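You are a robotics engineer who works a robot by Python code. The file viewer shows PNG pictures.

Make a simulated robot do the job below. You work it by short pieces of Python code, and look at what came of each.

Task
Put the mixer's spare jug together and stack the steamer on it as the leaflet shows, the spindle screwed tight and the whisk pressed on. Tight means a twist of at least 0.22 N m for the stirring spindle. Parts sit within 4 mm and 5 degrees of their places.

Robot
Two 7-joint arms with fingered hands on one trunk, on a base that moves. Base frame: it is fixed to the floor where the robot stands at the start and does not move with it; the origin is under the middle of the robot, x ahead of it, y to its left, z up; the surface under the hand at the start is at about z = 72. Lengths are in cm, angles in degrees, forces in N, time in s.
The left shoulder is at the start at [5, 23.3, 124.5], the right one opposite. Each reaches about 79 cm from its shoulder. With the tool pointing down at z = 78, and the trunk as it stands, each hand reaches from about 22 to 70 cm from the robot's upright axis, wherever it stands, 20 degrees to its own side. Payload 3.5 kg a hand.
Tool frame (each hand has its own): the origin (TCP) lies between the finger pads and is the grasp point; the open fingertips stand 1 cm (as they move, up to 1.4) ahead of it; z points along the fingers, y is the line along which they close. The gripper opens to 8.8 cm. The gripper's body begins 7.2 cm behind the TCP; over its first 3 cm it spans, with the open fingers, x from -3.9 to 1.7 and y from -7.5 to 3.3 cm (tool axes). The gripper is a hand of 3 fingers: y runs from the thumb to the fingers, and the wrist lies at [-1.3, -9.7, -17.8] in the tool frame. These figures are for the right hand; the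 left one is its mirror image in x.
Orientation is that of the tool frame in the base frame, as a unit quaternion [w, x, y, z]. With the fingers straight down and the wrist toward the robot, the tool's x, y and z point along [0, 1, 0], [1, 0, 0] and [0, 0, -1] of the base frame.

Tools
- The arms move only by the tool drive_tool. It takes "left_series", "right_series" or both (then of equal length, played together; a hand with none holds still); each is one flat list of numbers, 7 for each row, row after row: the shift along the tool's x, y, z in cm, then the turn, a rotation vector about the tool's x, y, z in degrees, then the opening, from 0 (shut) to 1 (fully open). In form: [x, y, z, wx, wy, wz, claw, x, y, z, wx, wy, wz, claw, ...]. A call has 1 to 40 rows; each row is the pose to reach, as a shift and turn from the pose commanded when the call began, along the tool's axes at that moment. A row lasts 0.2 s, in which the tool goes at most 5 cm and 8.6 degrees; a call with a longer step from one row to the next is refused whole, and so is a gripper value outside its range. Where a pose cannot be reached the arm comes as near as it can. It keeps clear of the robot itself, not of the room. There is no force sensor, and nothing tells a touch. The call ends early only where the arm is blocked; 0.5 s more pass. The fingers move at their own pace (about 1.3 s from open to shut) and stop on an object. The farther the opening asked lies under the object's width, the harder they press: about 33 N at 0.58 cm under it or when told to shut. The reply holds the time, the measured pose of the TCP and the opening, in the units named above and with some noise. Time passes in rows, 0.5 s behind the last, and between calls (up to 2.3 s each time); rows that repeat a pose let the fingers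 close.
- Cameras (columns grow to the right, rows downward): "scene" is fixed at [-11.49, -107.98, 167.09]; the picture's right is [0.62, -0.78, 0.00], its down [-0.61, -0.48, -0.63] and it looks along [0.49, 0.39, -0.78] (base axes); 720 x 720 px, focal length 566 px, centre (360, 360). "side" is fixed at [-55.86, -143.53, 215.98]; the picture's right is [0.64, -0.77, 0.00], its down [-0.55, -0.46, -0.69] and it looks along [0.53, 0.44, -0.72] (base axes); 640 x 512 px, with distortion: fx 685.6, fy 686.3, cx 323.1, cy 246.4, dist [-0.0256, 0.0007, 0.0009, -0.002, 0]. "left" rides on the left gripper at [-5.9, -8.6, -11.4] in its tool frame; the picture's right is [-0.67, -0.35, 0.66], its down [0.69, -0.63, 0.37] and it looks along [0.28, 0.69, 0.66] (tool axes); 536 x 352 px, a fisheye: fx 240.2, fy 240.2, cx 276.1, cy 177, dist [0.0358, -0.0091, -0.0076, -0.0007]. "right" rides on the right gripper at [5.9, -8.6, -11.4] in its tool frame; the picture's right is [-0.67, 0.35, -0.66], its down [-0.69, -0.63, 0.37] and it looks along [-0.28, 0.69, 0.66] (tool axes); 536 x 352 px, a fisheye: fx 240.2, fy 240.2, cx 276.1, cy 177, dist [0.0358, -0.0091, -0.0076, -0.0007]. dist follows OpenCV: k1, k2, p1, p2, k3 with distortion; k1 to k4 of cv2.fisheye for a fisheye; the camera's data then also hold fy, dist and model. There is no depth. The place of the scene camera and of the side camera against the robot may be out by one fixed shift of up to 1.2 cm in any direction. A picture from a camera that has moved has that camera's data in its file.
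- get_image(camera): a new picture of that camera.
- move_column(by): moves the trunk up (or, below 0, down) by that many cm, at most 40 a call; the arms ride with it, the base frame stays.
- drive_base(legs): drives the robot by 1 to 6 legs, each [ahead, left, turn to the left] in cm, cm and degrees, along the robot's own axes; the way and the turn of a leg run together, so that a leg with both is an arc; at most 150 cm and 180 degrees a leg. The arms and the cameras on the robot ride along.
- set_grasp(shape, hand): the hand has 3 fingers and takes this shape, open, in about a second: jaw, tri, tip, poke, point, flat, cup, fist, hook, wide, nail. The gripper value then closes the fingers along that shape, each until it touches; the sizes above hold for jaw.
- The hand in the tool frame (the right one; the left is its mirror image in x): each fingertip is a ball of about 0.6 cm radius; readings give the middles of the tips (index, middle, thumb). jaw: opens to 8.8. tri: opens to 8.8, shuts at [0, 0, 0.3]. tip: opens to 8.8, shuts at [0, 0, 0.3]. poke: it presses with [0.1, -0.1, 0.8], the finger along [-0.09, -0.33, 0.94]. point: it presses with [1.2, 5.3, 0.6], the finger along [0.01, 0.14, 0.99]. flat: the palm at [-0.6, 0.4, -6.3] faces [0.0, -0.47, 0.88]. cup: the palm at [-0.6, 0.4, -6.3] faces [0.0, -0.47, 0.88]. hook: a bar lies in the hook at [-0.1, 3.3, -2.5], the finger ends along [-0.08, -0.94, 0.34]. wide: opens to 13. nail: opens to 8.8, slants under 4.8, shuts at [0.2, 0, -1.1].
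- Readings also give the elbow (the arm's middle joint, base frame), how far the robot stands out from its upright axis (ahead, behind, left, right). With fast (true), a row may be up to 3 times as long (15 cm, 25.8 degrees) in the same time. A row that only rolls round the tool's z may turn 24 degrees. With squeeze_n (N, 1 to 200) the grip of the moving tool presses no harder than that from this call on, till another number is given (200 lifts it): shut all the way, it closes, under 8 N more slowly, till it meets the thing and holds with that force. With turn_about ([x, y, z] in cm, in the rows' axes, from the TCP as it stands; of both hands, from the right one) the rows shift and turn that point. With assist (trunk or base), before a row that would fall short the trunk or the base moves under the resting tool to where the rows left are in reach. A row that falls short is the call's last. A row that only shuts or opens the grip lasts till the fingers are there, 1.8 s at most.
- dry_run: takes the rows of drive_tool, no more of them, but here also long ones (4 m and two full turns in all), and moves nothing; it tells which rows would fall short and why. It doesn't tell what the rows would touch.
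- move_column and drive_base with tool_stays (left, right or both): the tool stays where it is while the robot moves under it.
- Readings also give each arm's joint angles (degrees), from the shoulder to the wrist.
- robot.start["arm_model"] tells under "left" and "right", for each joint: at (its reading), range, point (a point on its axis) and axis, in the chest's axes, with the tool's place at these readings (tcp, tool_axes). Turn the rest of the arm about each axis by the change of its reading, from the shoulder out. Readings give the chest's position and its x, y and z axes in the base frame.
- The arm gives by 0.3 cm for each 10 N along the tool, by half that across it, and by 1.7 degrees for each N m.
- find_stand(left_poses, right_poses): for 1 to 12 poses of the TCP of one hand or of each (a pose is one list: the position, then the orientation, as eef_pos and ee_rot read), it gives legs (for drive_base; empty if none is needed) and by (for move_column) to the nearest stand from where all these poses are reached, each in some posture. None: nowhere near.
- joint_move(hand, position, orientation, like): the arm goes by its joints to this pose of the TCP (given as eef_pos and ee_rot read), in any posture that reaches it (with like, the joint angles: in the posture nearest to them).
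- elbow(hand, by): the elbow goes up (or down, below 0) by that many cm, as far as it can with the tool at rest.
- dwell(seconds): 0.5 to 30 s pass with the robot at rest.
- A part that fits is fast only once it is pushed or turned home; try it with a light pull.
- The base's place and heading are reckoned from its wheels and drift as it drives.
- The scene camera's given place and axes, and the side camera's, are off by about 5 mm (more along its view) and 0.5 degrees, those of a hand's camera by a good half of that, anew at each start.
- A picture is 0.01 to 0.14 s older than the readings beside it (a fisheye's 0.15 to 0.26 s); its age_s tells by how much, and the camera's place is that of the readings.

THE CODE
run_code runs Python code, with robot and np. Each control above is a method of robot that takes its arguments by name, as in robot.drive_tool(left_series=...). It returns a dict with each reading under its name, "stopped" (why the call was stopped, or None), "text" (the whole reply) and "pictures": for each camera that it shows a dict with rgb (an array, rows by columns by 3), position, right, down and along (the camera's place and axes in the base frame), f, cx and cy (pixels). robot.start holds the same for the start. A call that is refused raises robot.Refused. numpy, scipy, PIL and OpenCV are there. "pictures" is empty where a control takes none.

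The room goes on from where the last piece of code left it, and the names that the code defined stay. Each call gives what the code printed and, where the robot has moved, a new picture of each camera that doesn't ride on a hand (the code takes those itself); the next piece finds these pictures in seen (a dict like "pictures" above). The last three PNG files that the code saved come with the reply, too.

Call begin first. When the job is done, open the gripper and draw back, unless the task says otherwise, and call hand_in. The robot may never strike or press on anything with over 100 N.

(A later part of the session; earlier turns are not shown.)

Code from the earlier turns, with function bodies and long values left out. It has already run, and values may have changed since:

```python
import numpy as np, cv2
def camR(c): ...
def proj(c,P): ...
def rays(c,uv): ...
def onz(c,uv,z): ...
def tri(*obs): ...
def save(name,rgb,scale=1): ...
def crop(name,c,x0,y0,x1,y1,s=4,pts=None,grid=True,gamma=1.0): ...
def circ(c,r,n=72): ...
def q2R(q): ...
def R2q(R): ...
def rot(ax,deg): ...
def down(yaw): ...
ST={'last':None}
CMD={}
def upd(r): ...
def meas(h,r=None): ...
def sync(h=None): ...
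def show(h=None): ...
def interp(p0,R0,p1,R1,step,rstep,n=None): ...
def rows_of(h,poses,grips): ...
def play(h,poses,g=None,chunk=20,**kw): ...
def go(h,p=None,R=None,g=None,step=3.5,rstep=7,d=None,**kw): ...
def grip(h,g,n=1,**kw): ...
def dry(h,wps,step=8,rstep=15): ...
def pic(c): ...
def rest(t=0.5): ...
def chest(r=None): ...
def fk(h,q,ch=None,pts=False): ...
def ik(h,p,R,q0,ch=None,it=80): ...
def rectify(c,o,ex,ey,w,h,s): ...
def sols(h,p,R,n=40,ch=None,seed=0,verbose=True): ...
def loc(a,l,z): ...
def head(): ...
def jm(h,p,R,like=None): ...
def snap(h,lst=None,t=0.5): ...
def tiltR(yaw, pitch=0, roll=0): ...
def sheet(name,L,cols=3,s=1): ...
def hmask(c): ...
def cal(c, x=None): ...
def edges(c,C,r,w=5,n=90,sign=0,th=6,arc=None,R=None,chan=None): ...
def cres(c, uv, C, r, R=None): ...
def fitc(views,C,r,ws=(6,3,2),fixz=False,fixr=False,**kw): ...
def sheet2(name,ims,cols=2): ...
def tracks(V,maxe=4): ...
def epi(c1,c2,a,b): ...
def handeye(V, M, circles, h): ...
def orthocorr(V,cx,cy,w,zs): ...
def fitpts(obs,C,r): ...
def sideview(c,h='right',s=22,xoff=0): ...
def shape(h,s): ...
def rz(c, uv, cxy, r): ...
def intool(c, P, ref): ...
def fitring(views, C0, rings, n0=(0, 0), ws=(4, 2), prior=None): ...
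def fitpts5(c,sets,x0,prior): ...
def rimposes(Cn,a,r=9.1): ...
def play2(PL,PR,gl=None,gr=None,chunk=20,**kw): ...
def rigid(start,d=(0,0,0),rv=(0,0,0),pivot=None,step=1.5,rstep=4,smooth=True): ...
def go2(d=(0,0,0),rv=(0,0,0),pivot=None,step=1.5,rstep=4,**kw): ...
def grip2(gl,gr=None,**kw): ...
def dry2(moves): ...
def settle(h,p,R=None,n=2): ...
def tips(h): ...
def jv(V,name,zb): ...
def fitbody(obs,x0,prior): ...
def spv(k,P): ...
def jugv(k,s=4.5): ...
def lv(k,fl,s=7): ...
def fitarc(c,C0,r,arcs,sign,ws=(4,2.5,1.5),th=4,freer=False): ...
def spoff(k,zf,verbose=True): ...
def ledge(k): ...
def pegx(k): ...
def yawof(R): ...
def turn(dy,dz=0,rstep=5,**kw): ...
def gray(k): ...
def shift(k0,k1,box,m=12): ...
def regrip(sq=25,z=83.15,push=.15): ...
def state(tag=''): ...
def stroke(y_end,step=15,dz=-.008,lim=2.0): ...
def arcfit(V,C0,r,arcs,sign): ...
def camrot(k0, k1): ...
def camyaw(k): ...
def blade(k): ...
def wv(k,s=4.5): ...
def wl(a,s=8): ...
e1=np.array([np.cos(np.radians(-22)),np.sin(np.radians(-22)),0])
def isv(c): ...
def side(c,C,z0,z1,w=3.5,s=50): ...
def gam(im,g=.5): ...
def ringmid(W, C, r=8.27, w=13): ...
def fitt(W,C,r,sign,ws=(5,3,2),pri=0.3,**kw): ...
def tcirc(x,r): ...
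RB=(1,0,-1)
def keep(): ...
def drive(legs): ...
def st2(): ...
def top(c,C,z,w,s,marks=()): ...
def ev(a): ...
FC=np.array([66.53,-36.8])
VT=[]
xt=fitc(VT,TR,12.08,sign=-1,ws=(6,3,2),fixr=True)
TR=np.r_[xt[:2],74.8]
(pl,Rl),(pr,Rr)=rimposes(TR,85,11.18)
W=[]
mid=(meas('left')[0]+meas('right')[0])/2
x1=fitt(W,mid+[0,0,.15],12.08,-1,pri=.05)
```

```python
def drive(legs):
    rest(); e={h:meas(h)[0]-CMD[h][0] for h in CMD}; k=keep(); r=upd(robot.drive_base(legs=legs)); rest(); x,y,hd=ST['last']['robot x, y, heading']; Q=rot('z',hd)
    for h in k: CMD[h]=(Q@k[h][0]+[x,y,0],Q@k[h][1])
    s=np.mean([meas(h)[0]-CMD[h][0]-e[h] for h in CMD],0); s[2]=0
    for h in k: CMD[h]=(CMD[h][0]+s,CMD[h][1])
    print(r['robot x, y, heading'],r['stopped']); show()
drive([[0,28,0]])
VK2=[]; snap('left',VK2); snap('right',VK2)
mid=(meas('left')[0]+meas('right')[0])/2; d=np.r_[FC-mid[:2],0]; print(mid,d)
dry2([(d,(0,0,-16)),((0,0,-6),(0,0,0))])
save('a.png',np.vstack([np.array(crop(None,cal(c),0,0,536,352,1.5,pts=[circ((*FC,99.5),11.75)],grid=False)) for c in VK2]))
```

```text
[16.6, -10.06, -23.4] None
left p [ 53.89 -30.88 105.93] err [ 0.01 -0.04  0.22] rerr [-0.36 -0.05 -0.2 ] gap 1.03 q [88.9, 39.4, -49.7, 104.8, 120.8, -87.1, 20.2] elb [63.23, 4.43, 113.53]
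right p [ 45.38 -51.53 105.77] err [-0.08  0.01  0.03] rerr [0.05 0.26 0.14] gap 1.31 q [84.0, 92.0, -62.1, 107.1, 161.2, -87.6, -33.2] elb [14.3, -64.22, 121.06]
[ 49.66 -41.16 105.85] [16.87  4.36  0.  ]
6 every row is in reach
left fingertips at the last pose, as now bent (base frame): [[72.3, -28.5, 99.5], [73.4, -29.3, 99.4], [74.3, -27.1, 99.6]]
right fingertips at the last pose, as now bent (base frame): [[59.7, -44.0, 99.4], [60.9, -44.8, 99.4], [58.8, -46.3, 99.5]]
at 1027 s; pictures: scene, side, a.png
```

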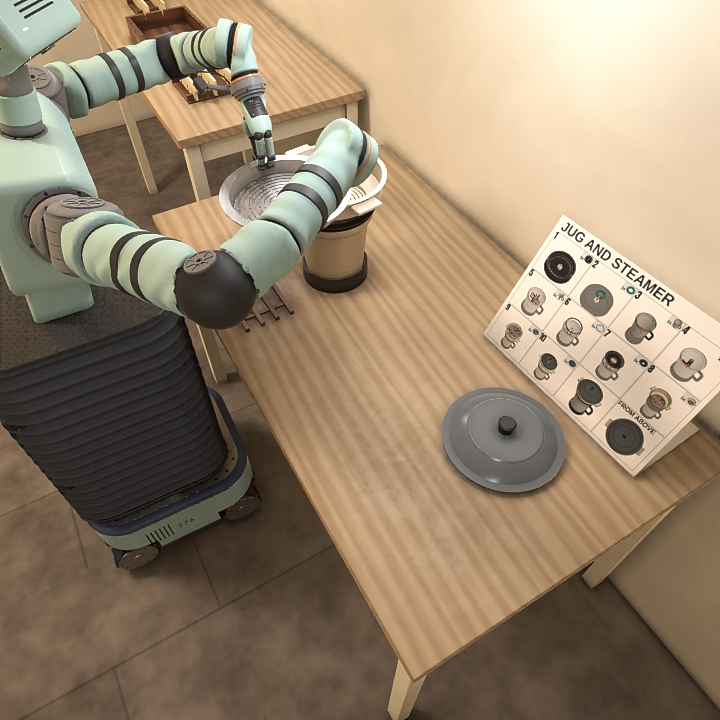

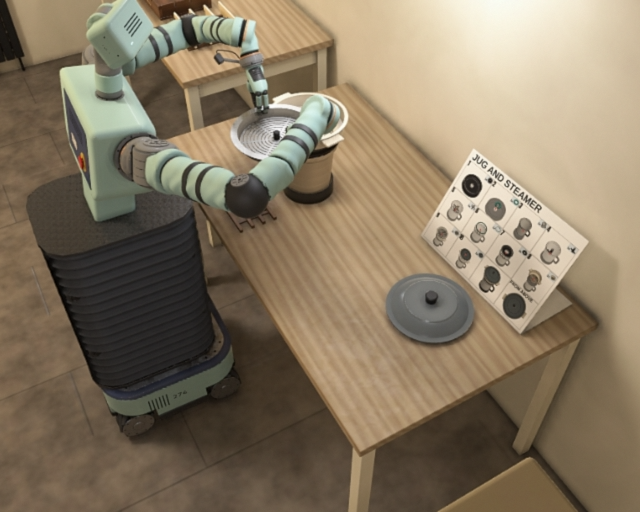

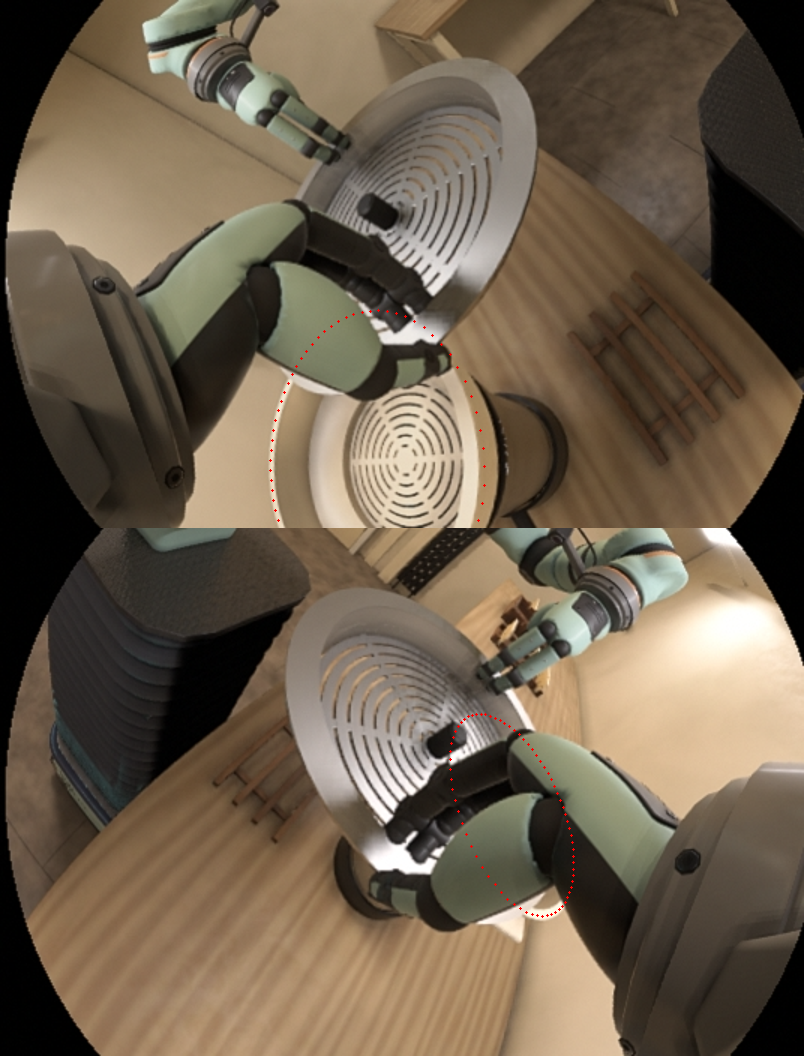

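```python
go2(d=d*.6,rv=(0,0,-10),step=1.5,rstep=3); snap('left',VK2); snap('right',VK2)
go2(d=d*.4,rv=(0,0,-6),step=1.5,rstep=3); W=[]; snap('left',W); snap('right',W); VK2+=W; show()
xb=fitc(VK2,(*FC,99.5),11.75,sign=-1,ws=(6,3,2),fixr=True,fixz=True); xb2=fitc(W,xb[:3],11.75,sign=-1,ws=(3,2),fixr=True,fixz=True)
mid=(meas('left')[0]+meas('right')[0])/2; print(mid)
x1=fitt(W,mid+[0,0,.15],12.08,-1,pri=.05,ws=(3,2)); x1=fitt(W,mid+[0,0,.15],12.08,0,pri=.05,ws=(3,2))
save('a.png',np.vstack([np.hstack([np.array(crop(None,cal(c),100,0,460,352,2.2,pts=[tcirc(x1,12.08) if i==4 else np.zeros(3),circ(xb[:3],11.75)],grid=False)) for c in VK2[i:i+2]]) for i in (2,4)]))
```

```text
left p [ 73.55 -28.06 105.71] err [ 0.11 -0.02  0.  ] rerr [-0.15 -0.07 -0.01] gap 1.03 q [93.9, 32.4, -45.2, 49.5, 144.7, -116.2, -25.3] elb [62.35, 0.2, 115.05]
right p [ 59.64 -45.41 105.73] err [-0.    0.21 -0.01] rerr [0.29 0.45 0.23] gap 1.16 q [93.5, 67.4, -66.5, 91.8, 140.7, -77.3, -11.0] elb [26.95, -62.04, 119.57]
circle [ 66.69 -37.12  99.5   11.75] n [26, 11, 47, 28, 36, 33] med 0.29
circle [ 66.68 -37.13  99.5   11.75] n [37, 33] med 0.41
[ 66.59 -36.73 105.72]
tilted circle [ 66.47 -36.68 105.82   0.98  -0.26] [42, 41] 0.14
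tilted circle [ 66.47 -36.68 105.82   0.96  -0.28] [49, 50] 0.13
at 1032 s; pictures: scene, side, a.png
```

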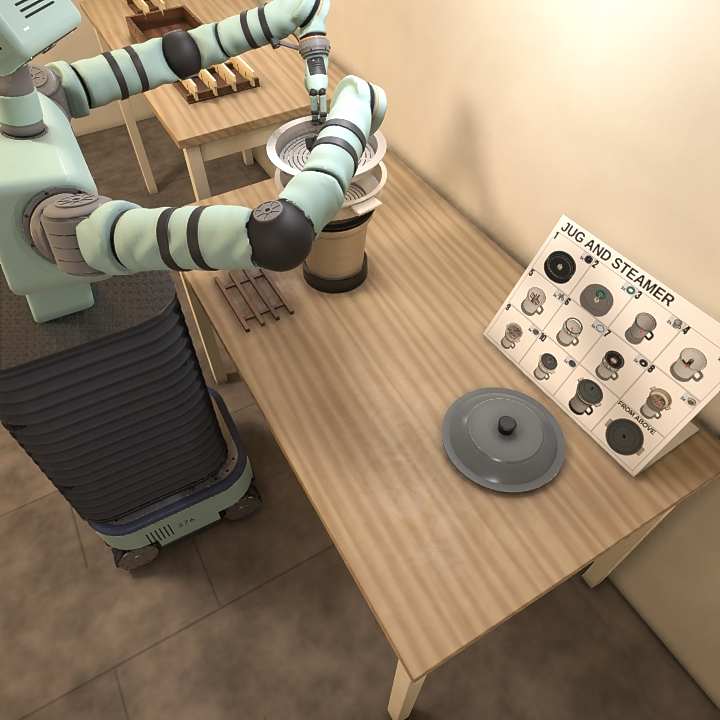

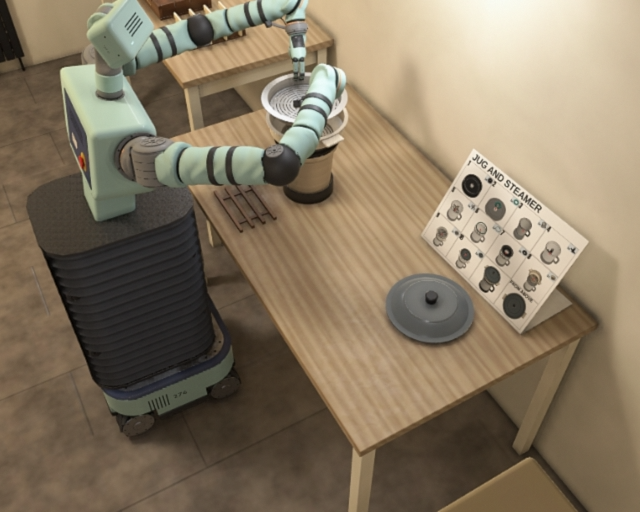

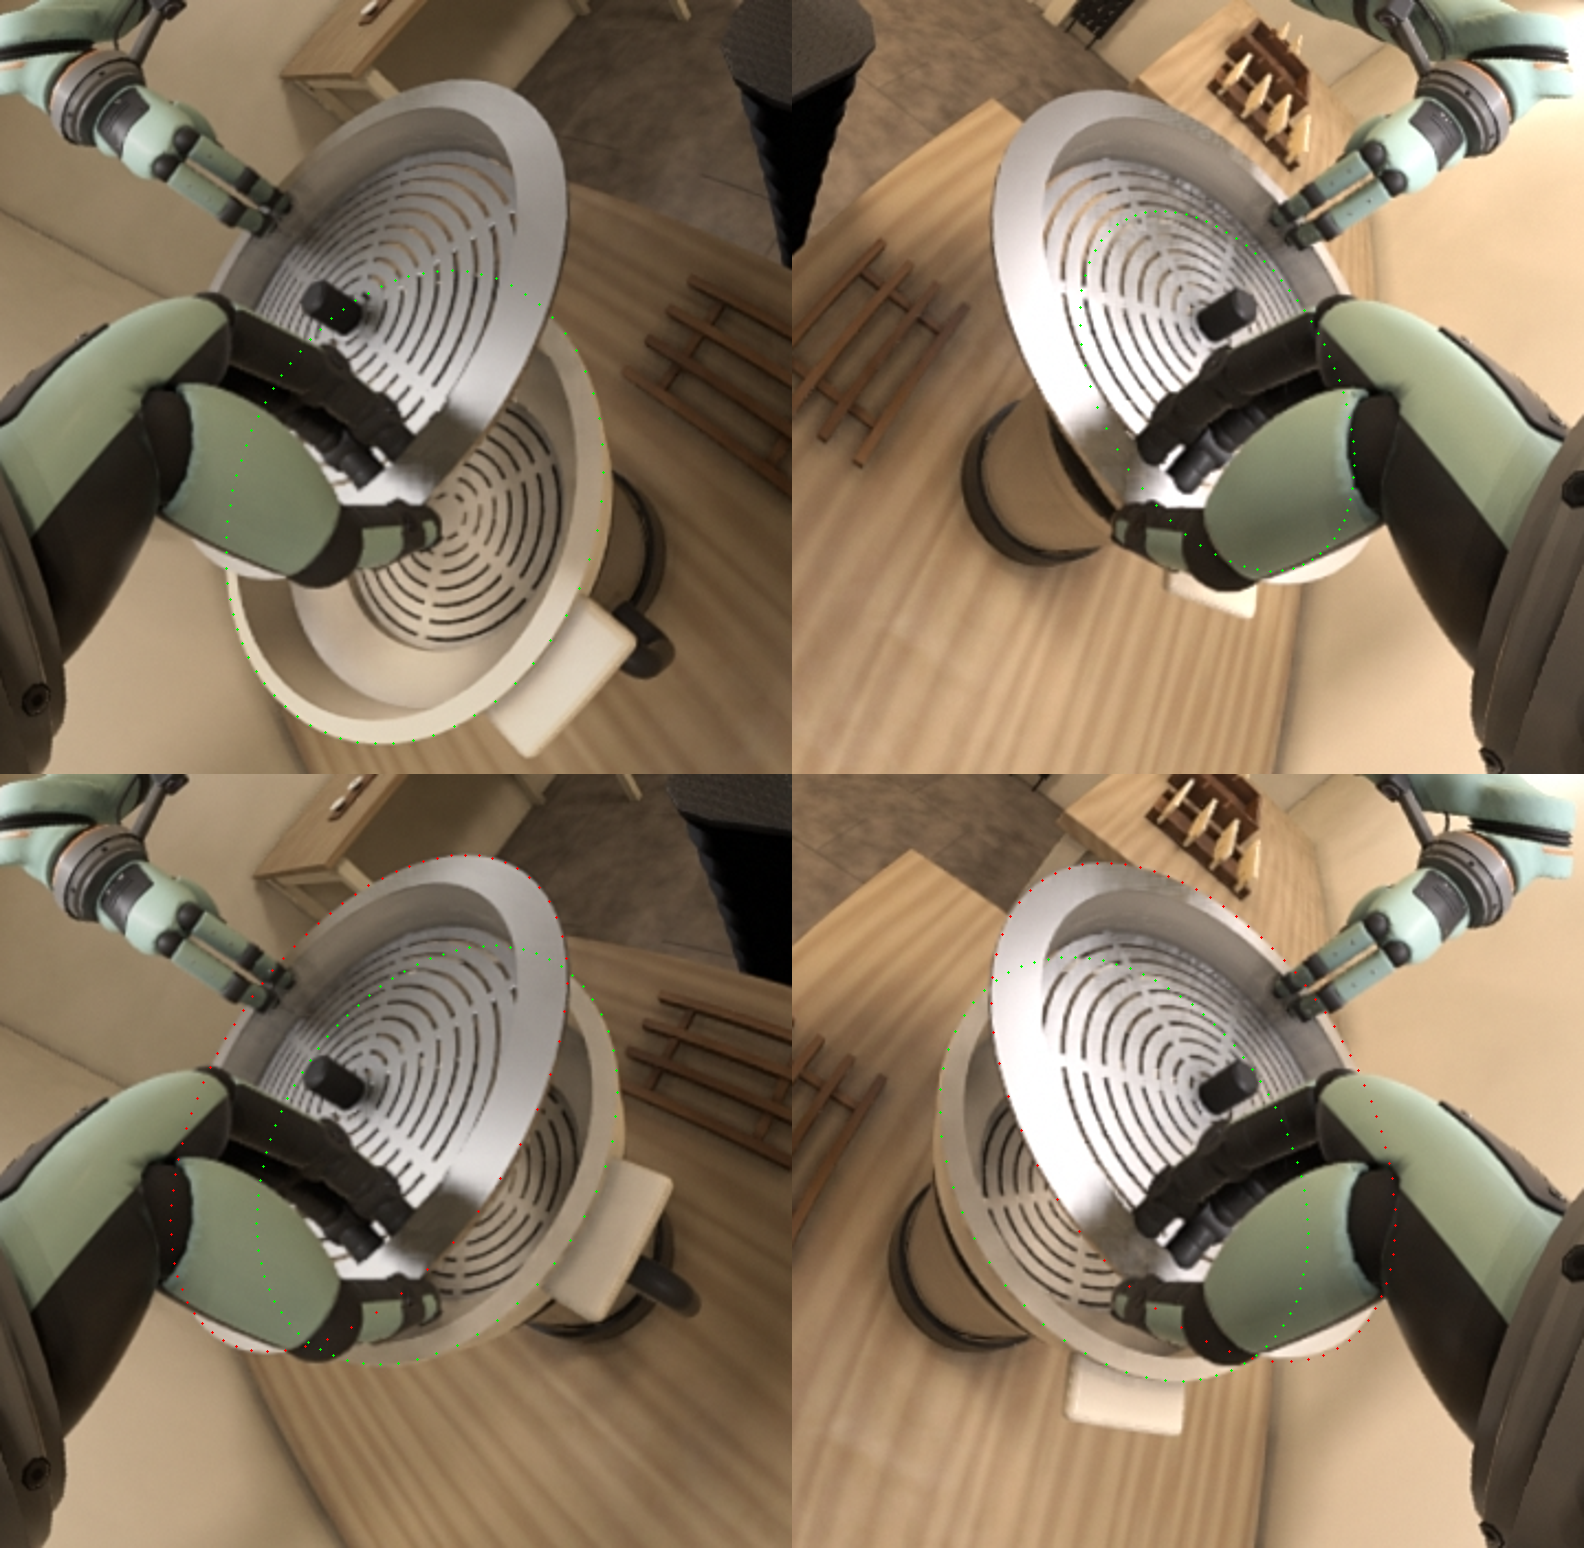

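```python
FC=np.array([66.69,-37.12])
go2(d=(0.2,-0.44,-2.9),rv=(-.6,.2,0),step=1); W=[]; snap('left',W); snap('right',W); st2()
xb2=fitc(W,(*FC,99.5),11.75,sign=-1,ws=(3,2),fixr=True,fixz=True)
mid=(meas('left')[0]+meas('right')[0])/2; x1=fitt(W,mid+[0,0,.15],12.08,0,pri=.05,ws=(3,2))
save('a.png',np.hstack([np.array(crop(None,cal(c),100,0,460,352,2.2,pts=[tcirc(x1,12.08),circ(xb2[:3],11.75)],grid=False)) for c in W]))
```

```text
[(np.float64(102.69), [0.02, -0.1, 0.09]), (np.float64(102.96), [-0.11, 0.2, -0.05])] mid [ 66.69 -37.22 102.84]
circle [ 66.46 -37.08  99.5   11.75] n [12, 12] med 0.82
tilted circle [ 66.56 -37.16 102.84  -0.09  -0.1 ] [49, 49] 0.17
at 1034 s; pictures: scene, side, a.png
```

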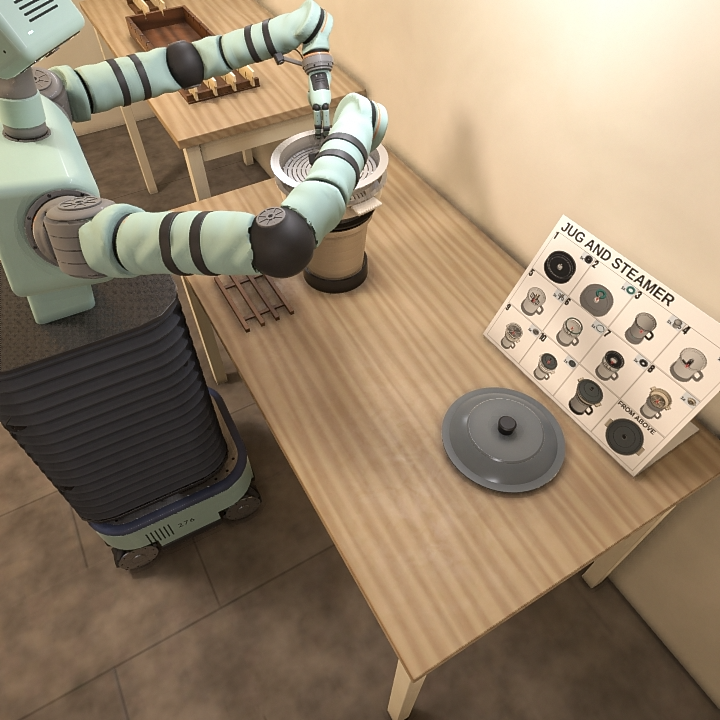

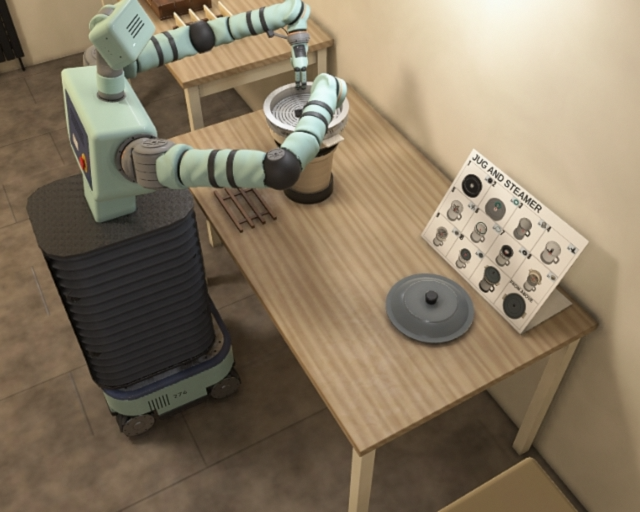

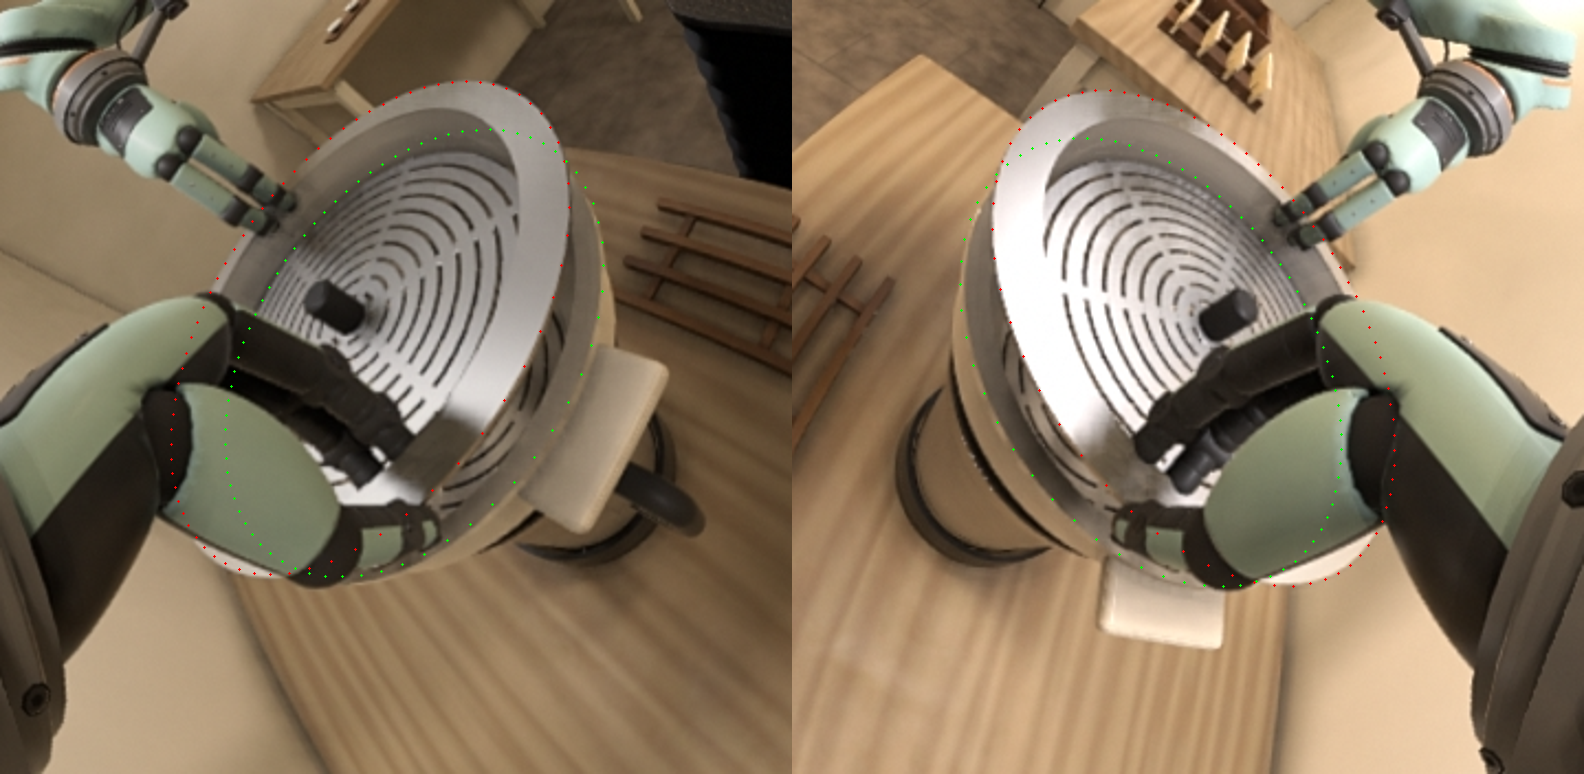

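```python
go2(d=(0.06,0.04,-0.3)); rest(); st2()
e0=np.mean([(meas(h)[0]-CMD[h][0])[2] for h in CMD]); e0=max(e0,0.03)
for dz in [-.35,-.35,-.35,-.4,-.4,-.4,-.3,-.2,-.2,-.2,-.15]:
    go2(d=(0,0,dz)); rest(); st2()
    e=np.mean([(meas(h)[0]-CMD[h][0])[2] for h in CMD])
    if e>e0+0.17: break
W=[]; snap('left',W); snap('right',W); mid=(meas('left')[0]+meas('right')[0])/2
x1=fitt(W,mid+[0,0,.15],12.08,0,pri=.05,ws=(3,2))
save('a.png',np.hstack([np.array(crop(None,cal(c),100,0,460,352,2.2,pts=[tcirc(x1,12.08)],grid=False)) for c in W]))
```

```text
[(np.float64(102.39), [-0.01, -0.08, 0.07]), (np.float64(102.66), [-0.17, 0.19, 0.04])] mid [ 66.71 -37.17 102.58]
[(np.float64(102.04), [-0.09, -0.13, -0.08]), (np.float64(102.31), [-0.11, 0.31, -0.07])] mid [ 66.7  -37.14 102.1 ]
[(np.float64(101.69), [-0.08, -0.09, -0.01]), (np.float64(101.96), [-0.11, 0.37, -0.08])] mid [ 66.7  -37.09 101.78]
[(np.float64(101.34), [0.04, -0.16, 0.09]), (np.float64(101.61), [-0.04, 0.29, 0.0])] mid [ 66.8  -37.16 101.52]
[(np.float64(100.94), [0.06, -0.11, 0.16]), (np.float64(101.21), [-0.09, 0.33, 0.07])] mid [ 66.78 -37.12 101.19]
[(np.float64(100.54), [0.03, 0.02, 0.3]), (np.float64(100.81), [-0.01, 0.33, -0.2])] mid [ 66.81 -37.06 100.72]
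[(np.float64(100.14), [-0.02, -0.14, 0.08]), (np.float64(100.41), [-0.15, 0.17, -0.03])] mid [ 66.72 -37.22 100.3 ]
[(np.float64(99.84), [0.0, -0.12, 0.11]), (np.float64(100.11), [-0.1, 0.2, -0.04])] mid [ 66.75 -37.19 100.01]
[(np.float64(99.64), [0.01, -0.12, 0.04]), (np.float64(99.91), [-0.14, 0.15, -0.09])] mid [ 66.74 -37.21  99.75]
[(np.float64(99.44), [0.0, -0.09, 0.06]), (np.float64(99.71), [-0.07, 0.21, -0.02])] mid [ 66.76 -37.17  99.6 ]
[(np.float64(99.24), [0.01, 0.02, 0.07]), (np.float64(99.51), [-0.1, 0.24, 0.14])] mid [ 66.76 -37.1   99.48]
[(np.float64(99.09), [0.01, 0.01, 0.18]), (np.float64(99.36), [-0.23, 0.34, 0.3])] mid [ 66.69 -37.06  99.46]
tilted circle [ 66.69 -37.    99.6    0.3   -0.06] [48, 48] 0.2
at 1049 s; pictures: scene, side, a.png
```

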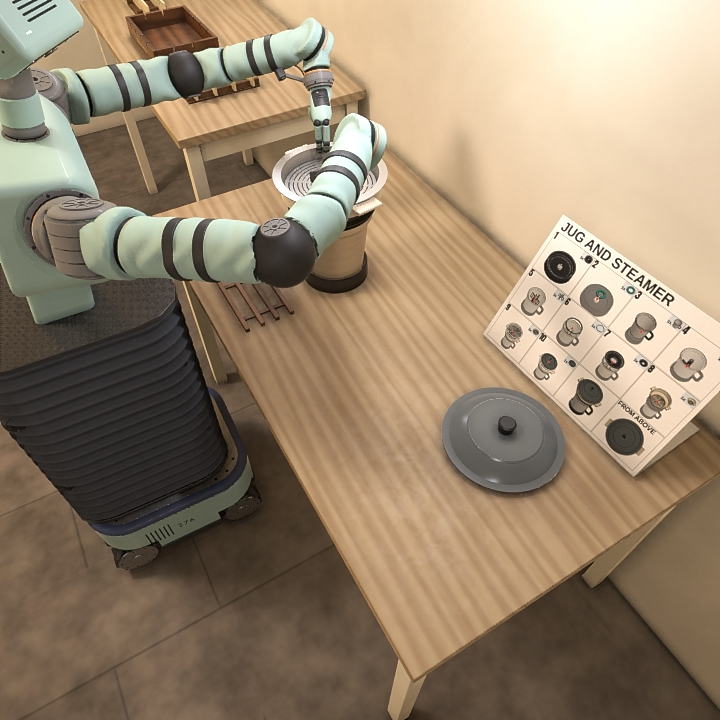

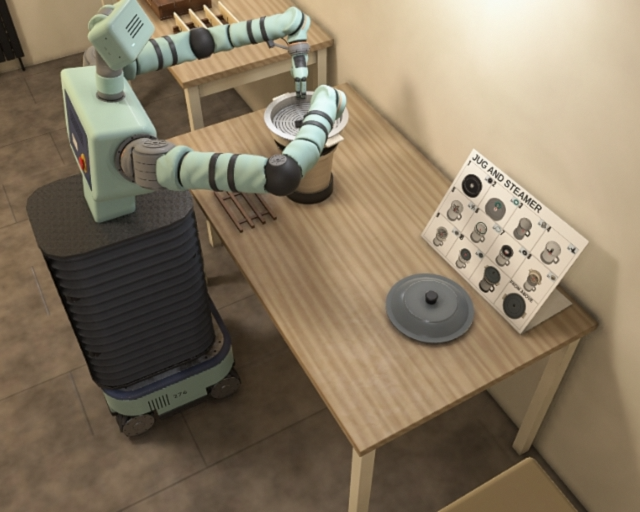

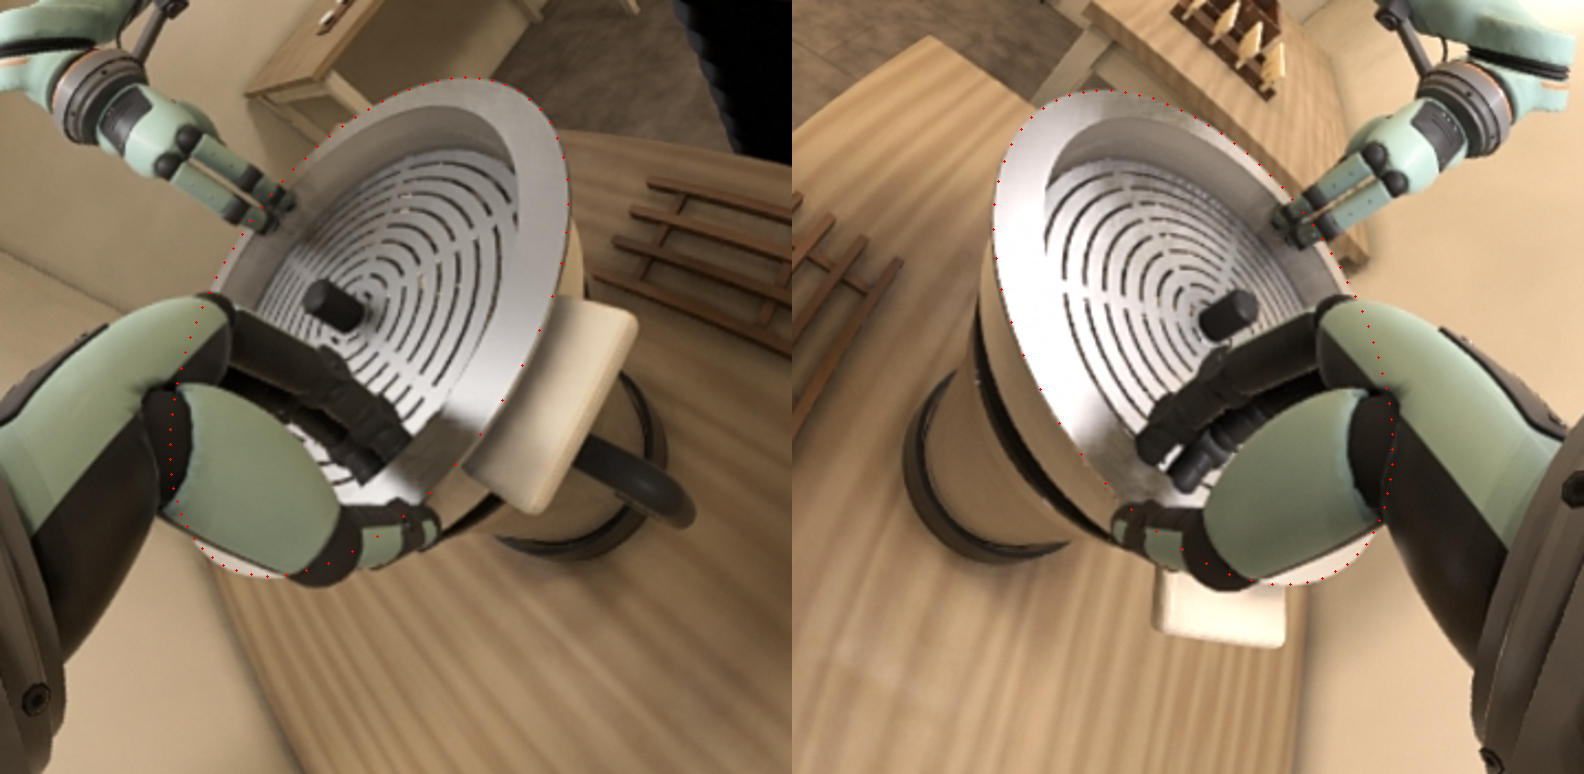

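```python
go2(d=(0,0,.18)); grip2(.45); rest(); go2(d=(0,0,4),step=1); VT5=[]; snap('left',VT5); snap('right',VT5)
go2(d=(0,0,4)-3*e1,step=1.5); snap('left',VT5); snap('right',VT5); show()
x1=fitt(VT5,(*FC,99.6),12.08,0,pri=.05,ws=(3,2))
save('a.png',np.vstack([np.hstack([np.array(crop(None,cal(c),0,0,536,352,1.5,pts=[tcirc(x1,12.08)],grid=False)) for c in VT5[i:i+2]]) for i in (0,2)]))
```

```text
left p [ 70.93 -27.26 107.28] err [0.01 0.06 0.01] rerr [-0.23 -0.16 -0.11] gap 3.77 q [92.6, 36.6, -43.9, 60.9, 146.1, -115.0, -18.3] elb [62.93, 2.56, 114.6]
right p [ 56.93 -44.71 107.41] err [-0.19  0.19 -0.13] rerr [0.16 0.26 0.23] gap 3.9 q [96.3, 72.2, -66.6, 98.3, 142.4, -77.9, -7.3] elb [25.17, -62.47, 120.8]
tilted circle [ 66.68 -37.01  99.62   0.57   0.09] [44, 49, 38, 47] 0.4
at 1056 s; pictures: scene, side, a.png
```

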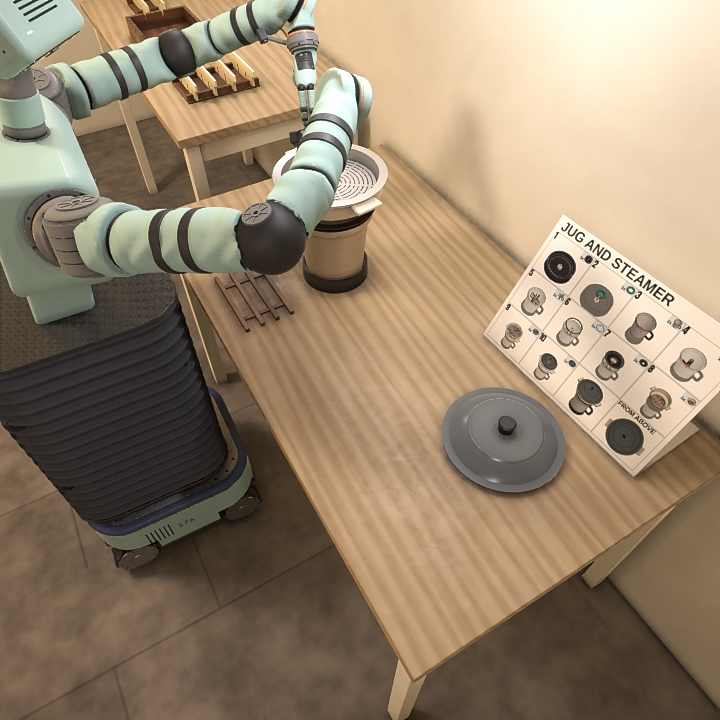

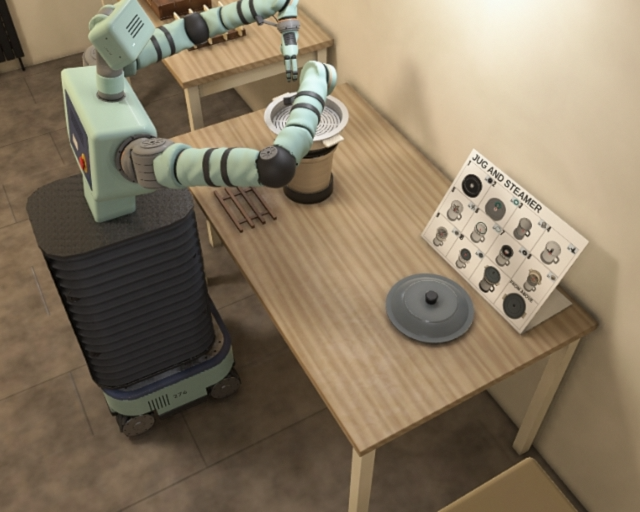

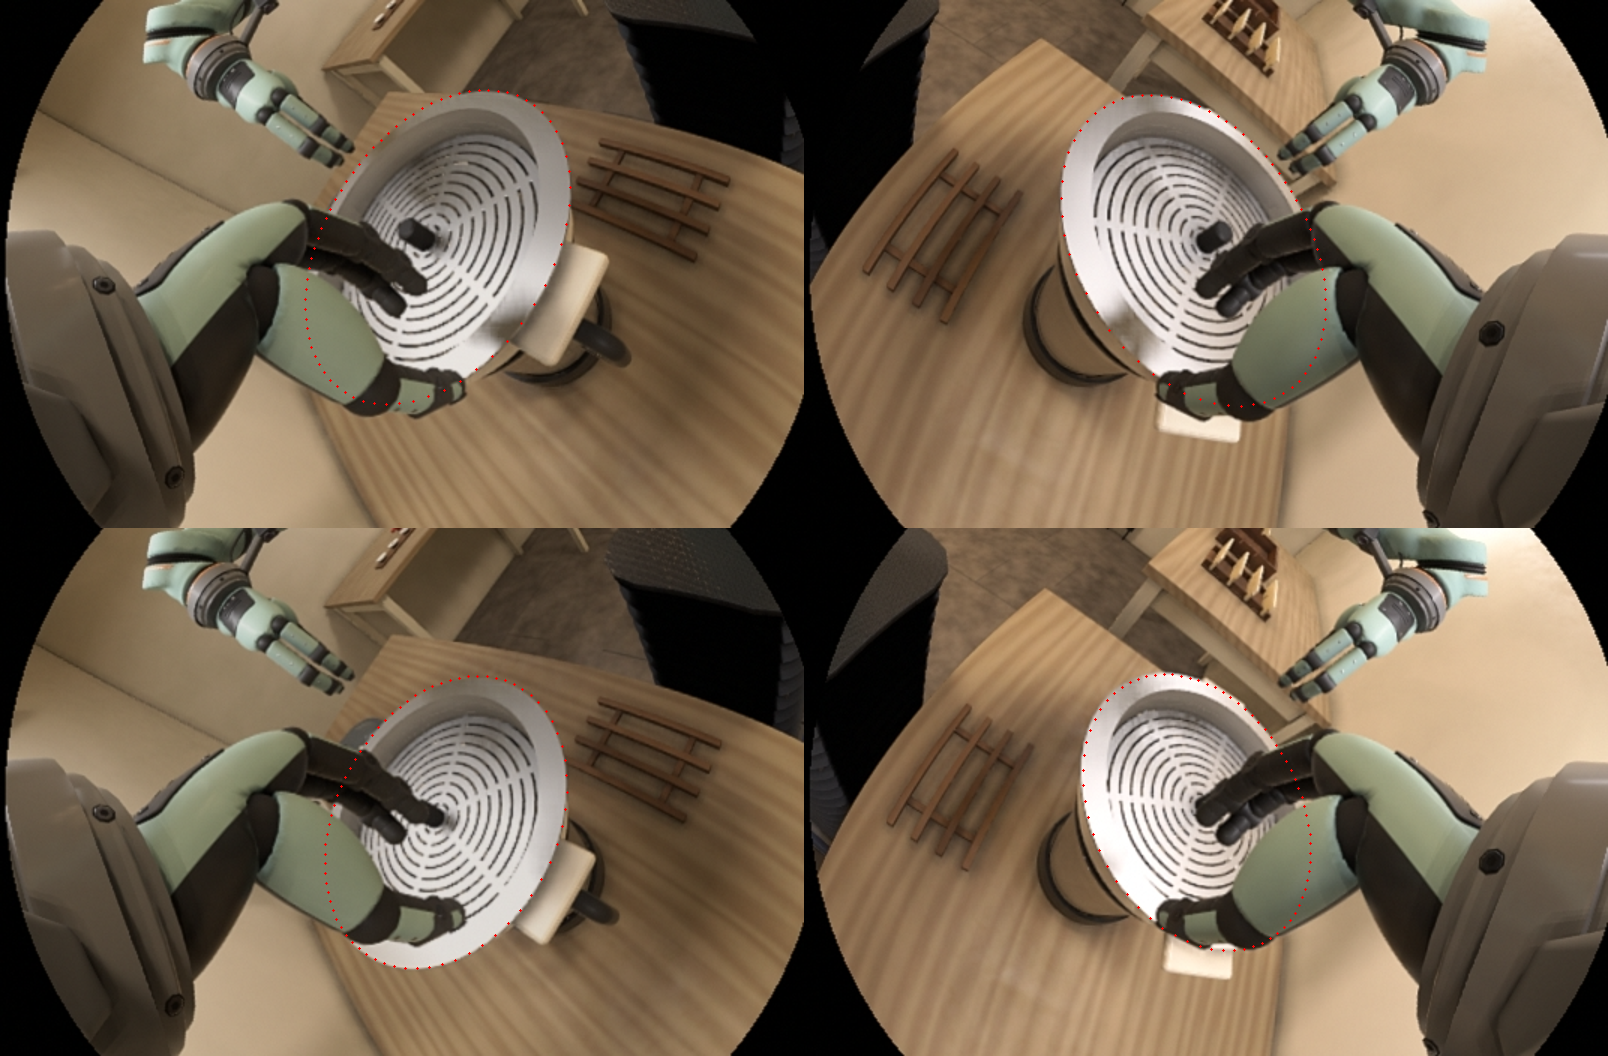

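```python
FC=np.array([66.68,-37.05])
go('left',loc(41,14,110),down(-105)); go('right',loc(48,-22,107),down(10)); show()
drive([[0,-42,0]])
SL=np.array([49.7,-93.0,77.0])
dry('right',[(SL+[0,0,16],down(-15)),(SL,down(-15)),(SL+[0,0,16],down(-15)),(SL+[0,0,33],down(-15))],step=5)
```

```text
left p [ 59.81 -13.45 109.87] err [ 0.02  0.06 -0.13] rerr [-0.4  -0.41 -0.51] gap 3.77 q [77.4, 71.6, -35.0, 117.2, 141.6, -92.3, 12.4] elb [60.74, 21.47, 115.94]
right p [ 51.91 -49.11 107.01] err [-0.    0.22  0.01] rerr [ 0.07  0.09 -0.18] gap 3.9 q [100.4, 89.9, -74.4, 120.4, 113.8, -66.2, 41.9] elb [16.19, -63.36, 123.33]
[-1.26, -49.3, -23.8] None
left p [ 42.68 -52.86 109.93] err [ 0.02  0.06 -0.07] rerr [-0.39 -0.29 -0.34] gap 3.77 q [77.4, 71.6, -34.9, 117.2, 141.6, -92.3, 12.4] elb [43.27, -17.78, 115.96]
right p [ 34.58 -88.46 107.07] err [0.04 0.23 0.07] rerr [0.06 0.25 0.22] gap 3.9 q [100.5, 89.8, -74.3, 120.2, 114.1, -66.4, 41.6] elb [-1.36, -102.56, 123.61]
17 rows: every row is in reach
right fingertips at the last pose, as now bent (base frame): [[52.3, -92.7, 109.7], [52.0, -94.1, 109.7], [47.2, -92.1, 109.8]]
at 1063 s; pictures: scene, side
```

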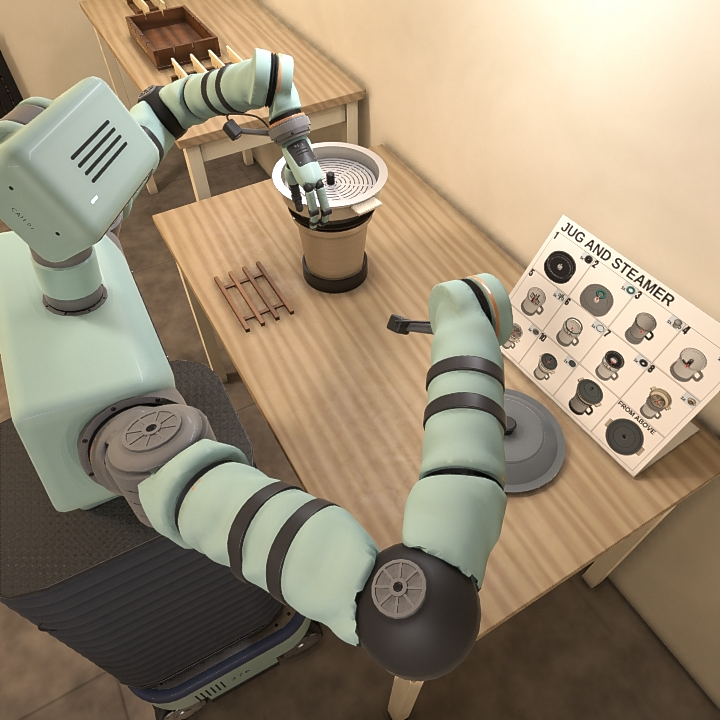

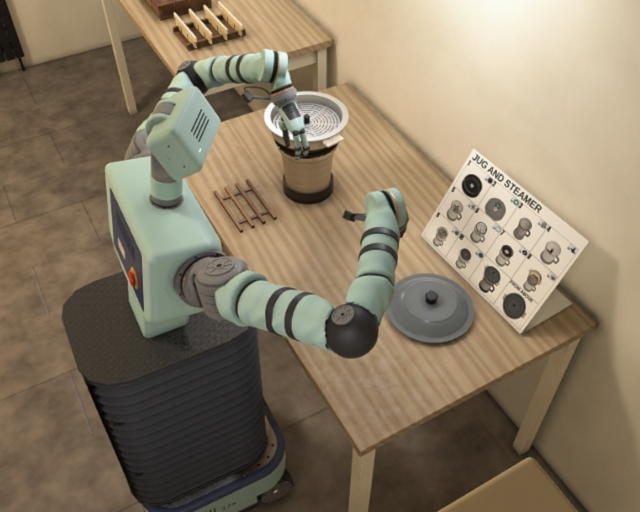

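```python
VS=[]; go('right',SL+[-12,5,8],down(-15),g=.65); snap('right',VS)
go('right',SL+[0,0,14]); snap('right',VS); go('right',SL+[0,0,5]); snap('right',VS); show('right')
xs=fitc(VS,(49.6,-93,72.9),11.8,sign=1,chan=RB,ws=(10,5,2),th=2); xk=fitc(VS[1:],(*xs[:2],77.6),1.65,sign=1,ws=(6,3,2),n=36,th=3)
save('a.png',np.vstack([np.array(crop(None,cal(c),0,0,536,352,1.6,pts=[circ(xs[:3],xs[3]),circ(xk[:3],xk[3],20)],grid=False)) for c in (VS[0],VS[2])]))
save('b.png',gam(np.hstack([side(c,xs,73,81,w=3.5,s=70) for c in VS]),.6))
```

```text
right p [ 49.67 -92.49  81.92] err [-0.03  0.51 -0.08] rerr [-0.21  0.27  0.53] gap 5.56 q [80.0, 53.3, -84.3, 82.9, 68.6, -51.2, 69.2] elb [13.89, -98.83, 110.0]
circle [ 49.24 -93.16  73.26  11.68] n [49, 68, 54] med 0.2
circle [ 49.16 -93.04  77.86   1.71] n [34, 16] med 0.27
at 1070 s; pictures: scene, side, a.png, b.png
```

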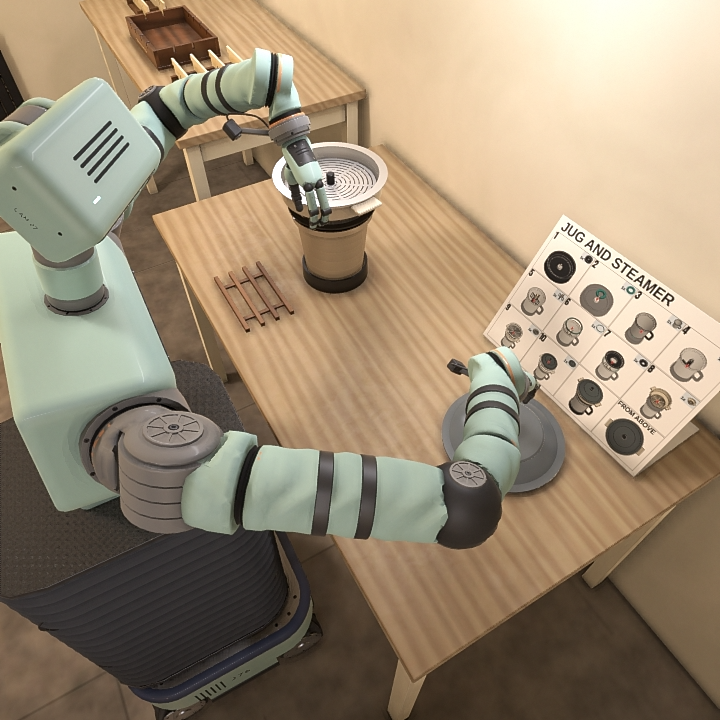

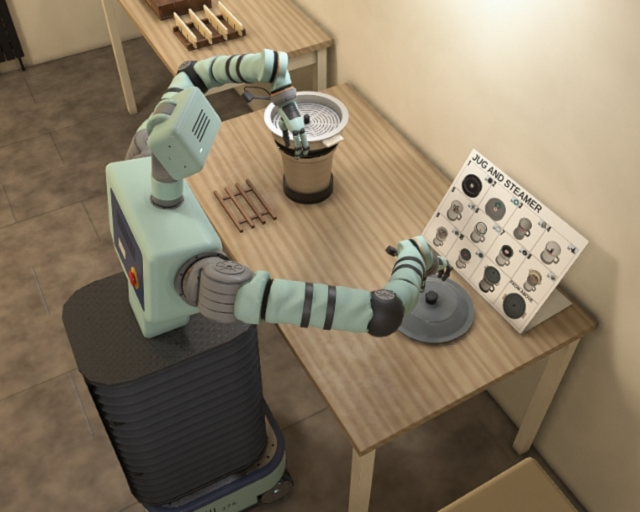

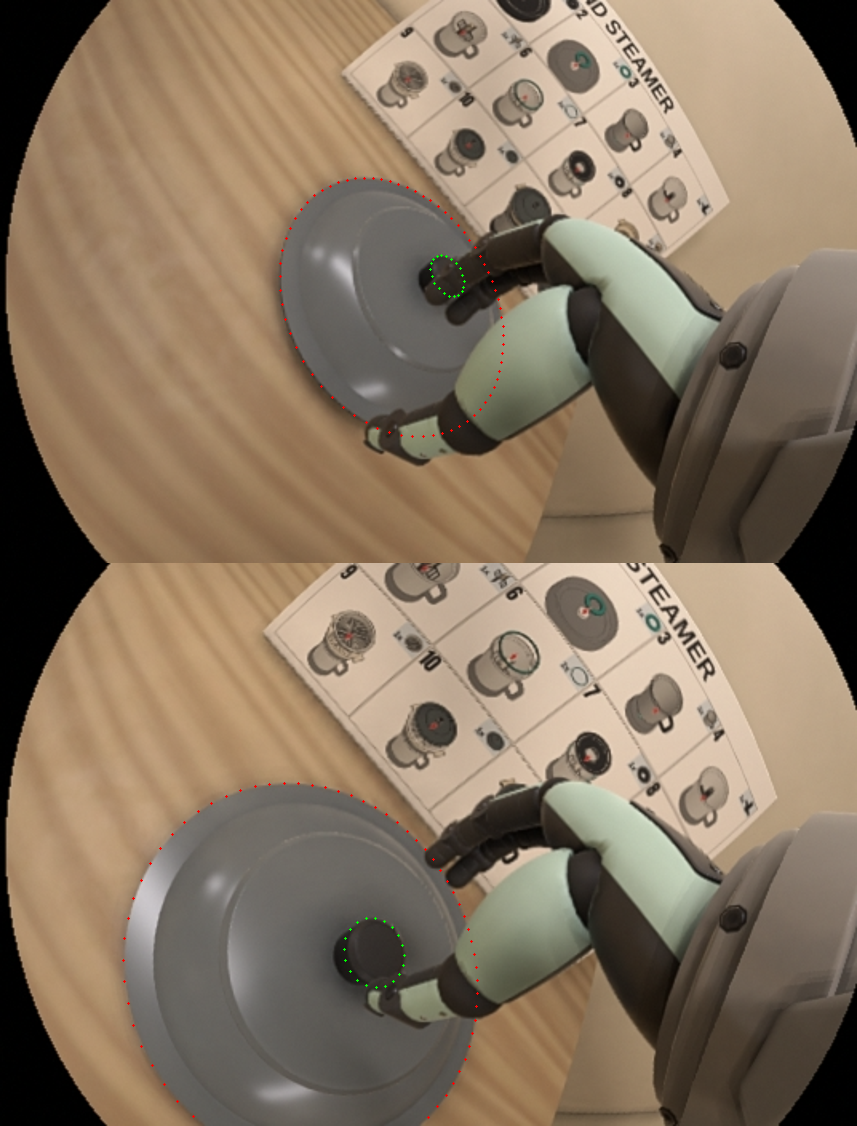

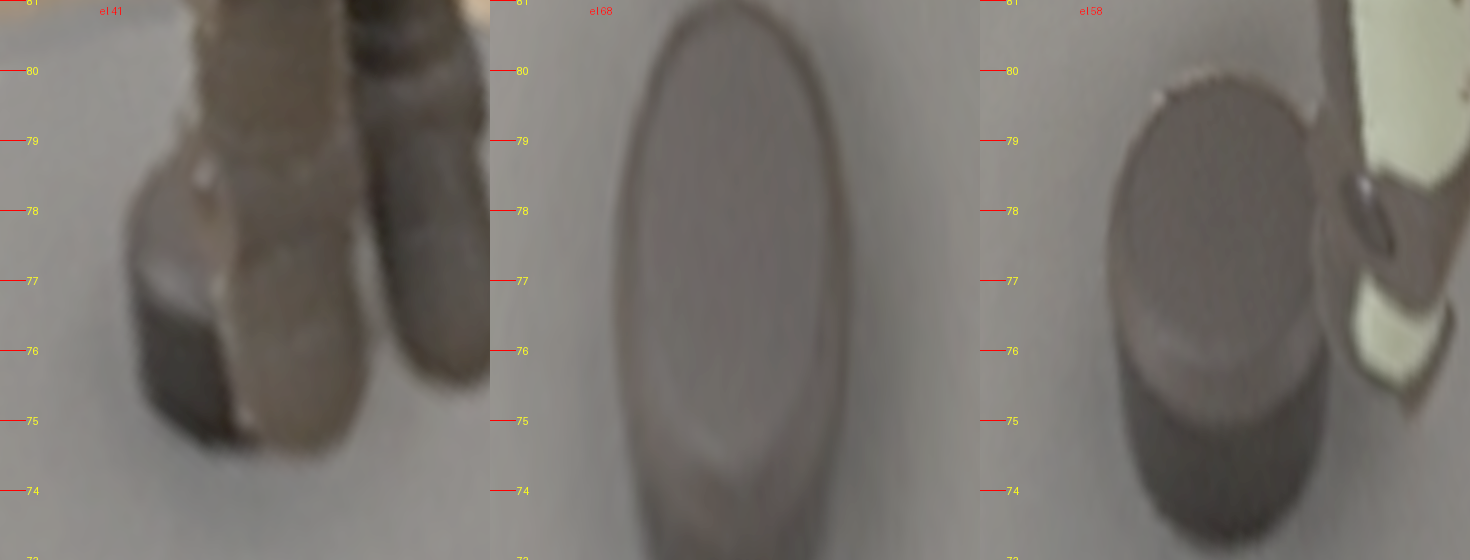

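```python
SL=np.array([49.25,-93.1,77.05])
go('right',SL+[0,0,2.5],down(-15)); settle('right',SL+[0,0,2.5],down(-15)); go('right',d=(0,0,-2.5),step=.7); rest(); show('right')
grip('right',0,squeeze_n=20); t0=snap('right'); show('right'); print(ST['last']['right_fingertips'])
go('right',d=(0,0,1.2),step=.4); rest(1); print(ST['last']['right_fingertips']); rest(2); t1=snap('right'); show('right'); print(ST['last']['right_fingertips'])
x0=fitt([t0],(*SL[:2],73.0),11.78,1,pri=.05,chan=RB,th=2); x1=fitt([t1],(*SL[:2],74.2),11.78,1,pri=.05,ws=(8,4,2),chan=RB,th=2)
save('a.png',np.vstack([np.array(crop(None,cal(c),0,0,536,352,1.7,pts=[tcirc(x,11.78)],grid=False,gamma=.7)) for c,x in [(t0,x0),(t1,x1)]]))
```

```text
right p [ 49.29 -93.25  77.03] err [ 0.03  0.32 -0.05] rerr [-0.03  0.41  0.58] gap 5.56 q [74.6, 50.3, -84.1, 77.7, 62.5, -45.8, 68.6] elb [14.07, -98.28, 107.26]
right p [ 49.26 -93.27  77.02] err [ 0.    0.3  -0.06] rerr [-0.05  0.25  0.58] gap 2.58 q [74.5, 50.4, -84.1, 77.8, 62.4, -45.7, 68.6] elb [14.09, -98.32, 107.14]
[[0.76, 1.84, 0.3], [-0.78, 1.67, 0.33], [-0.06, -1.97, 0.25]]
[[0.79, 1.77, 0.22], [-0.82, 1.69, 0.31], [-0.05, -1.89, 0.16]]
right p [ 49.11 -93.3   78.29] err [-0.15  0.27  0.01] rerr [-0.03  0.41  0.  ] gap 2.32 q [76.4, 51.5, -85.4, 79.4, 63.6, -46.6, 70.1] elb [13.79, -98.58, 107.73]
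[[0.72, 1.77, 0.34], [-0.65, 1.71, 0.35], [-0.05, -1.89, 0.16]]
tilted circle [ 49.28 -93.3   73.13   0.2    0.15] [52] 0.05
tilted circle [ 49.25 -93.23  74.29  -0.52   0.8 ] [52] 0.06
at 1081 s; pictures: scene, side, a.png
```

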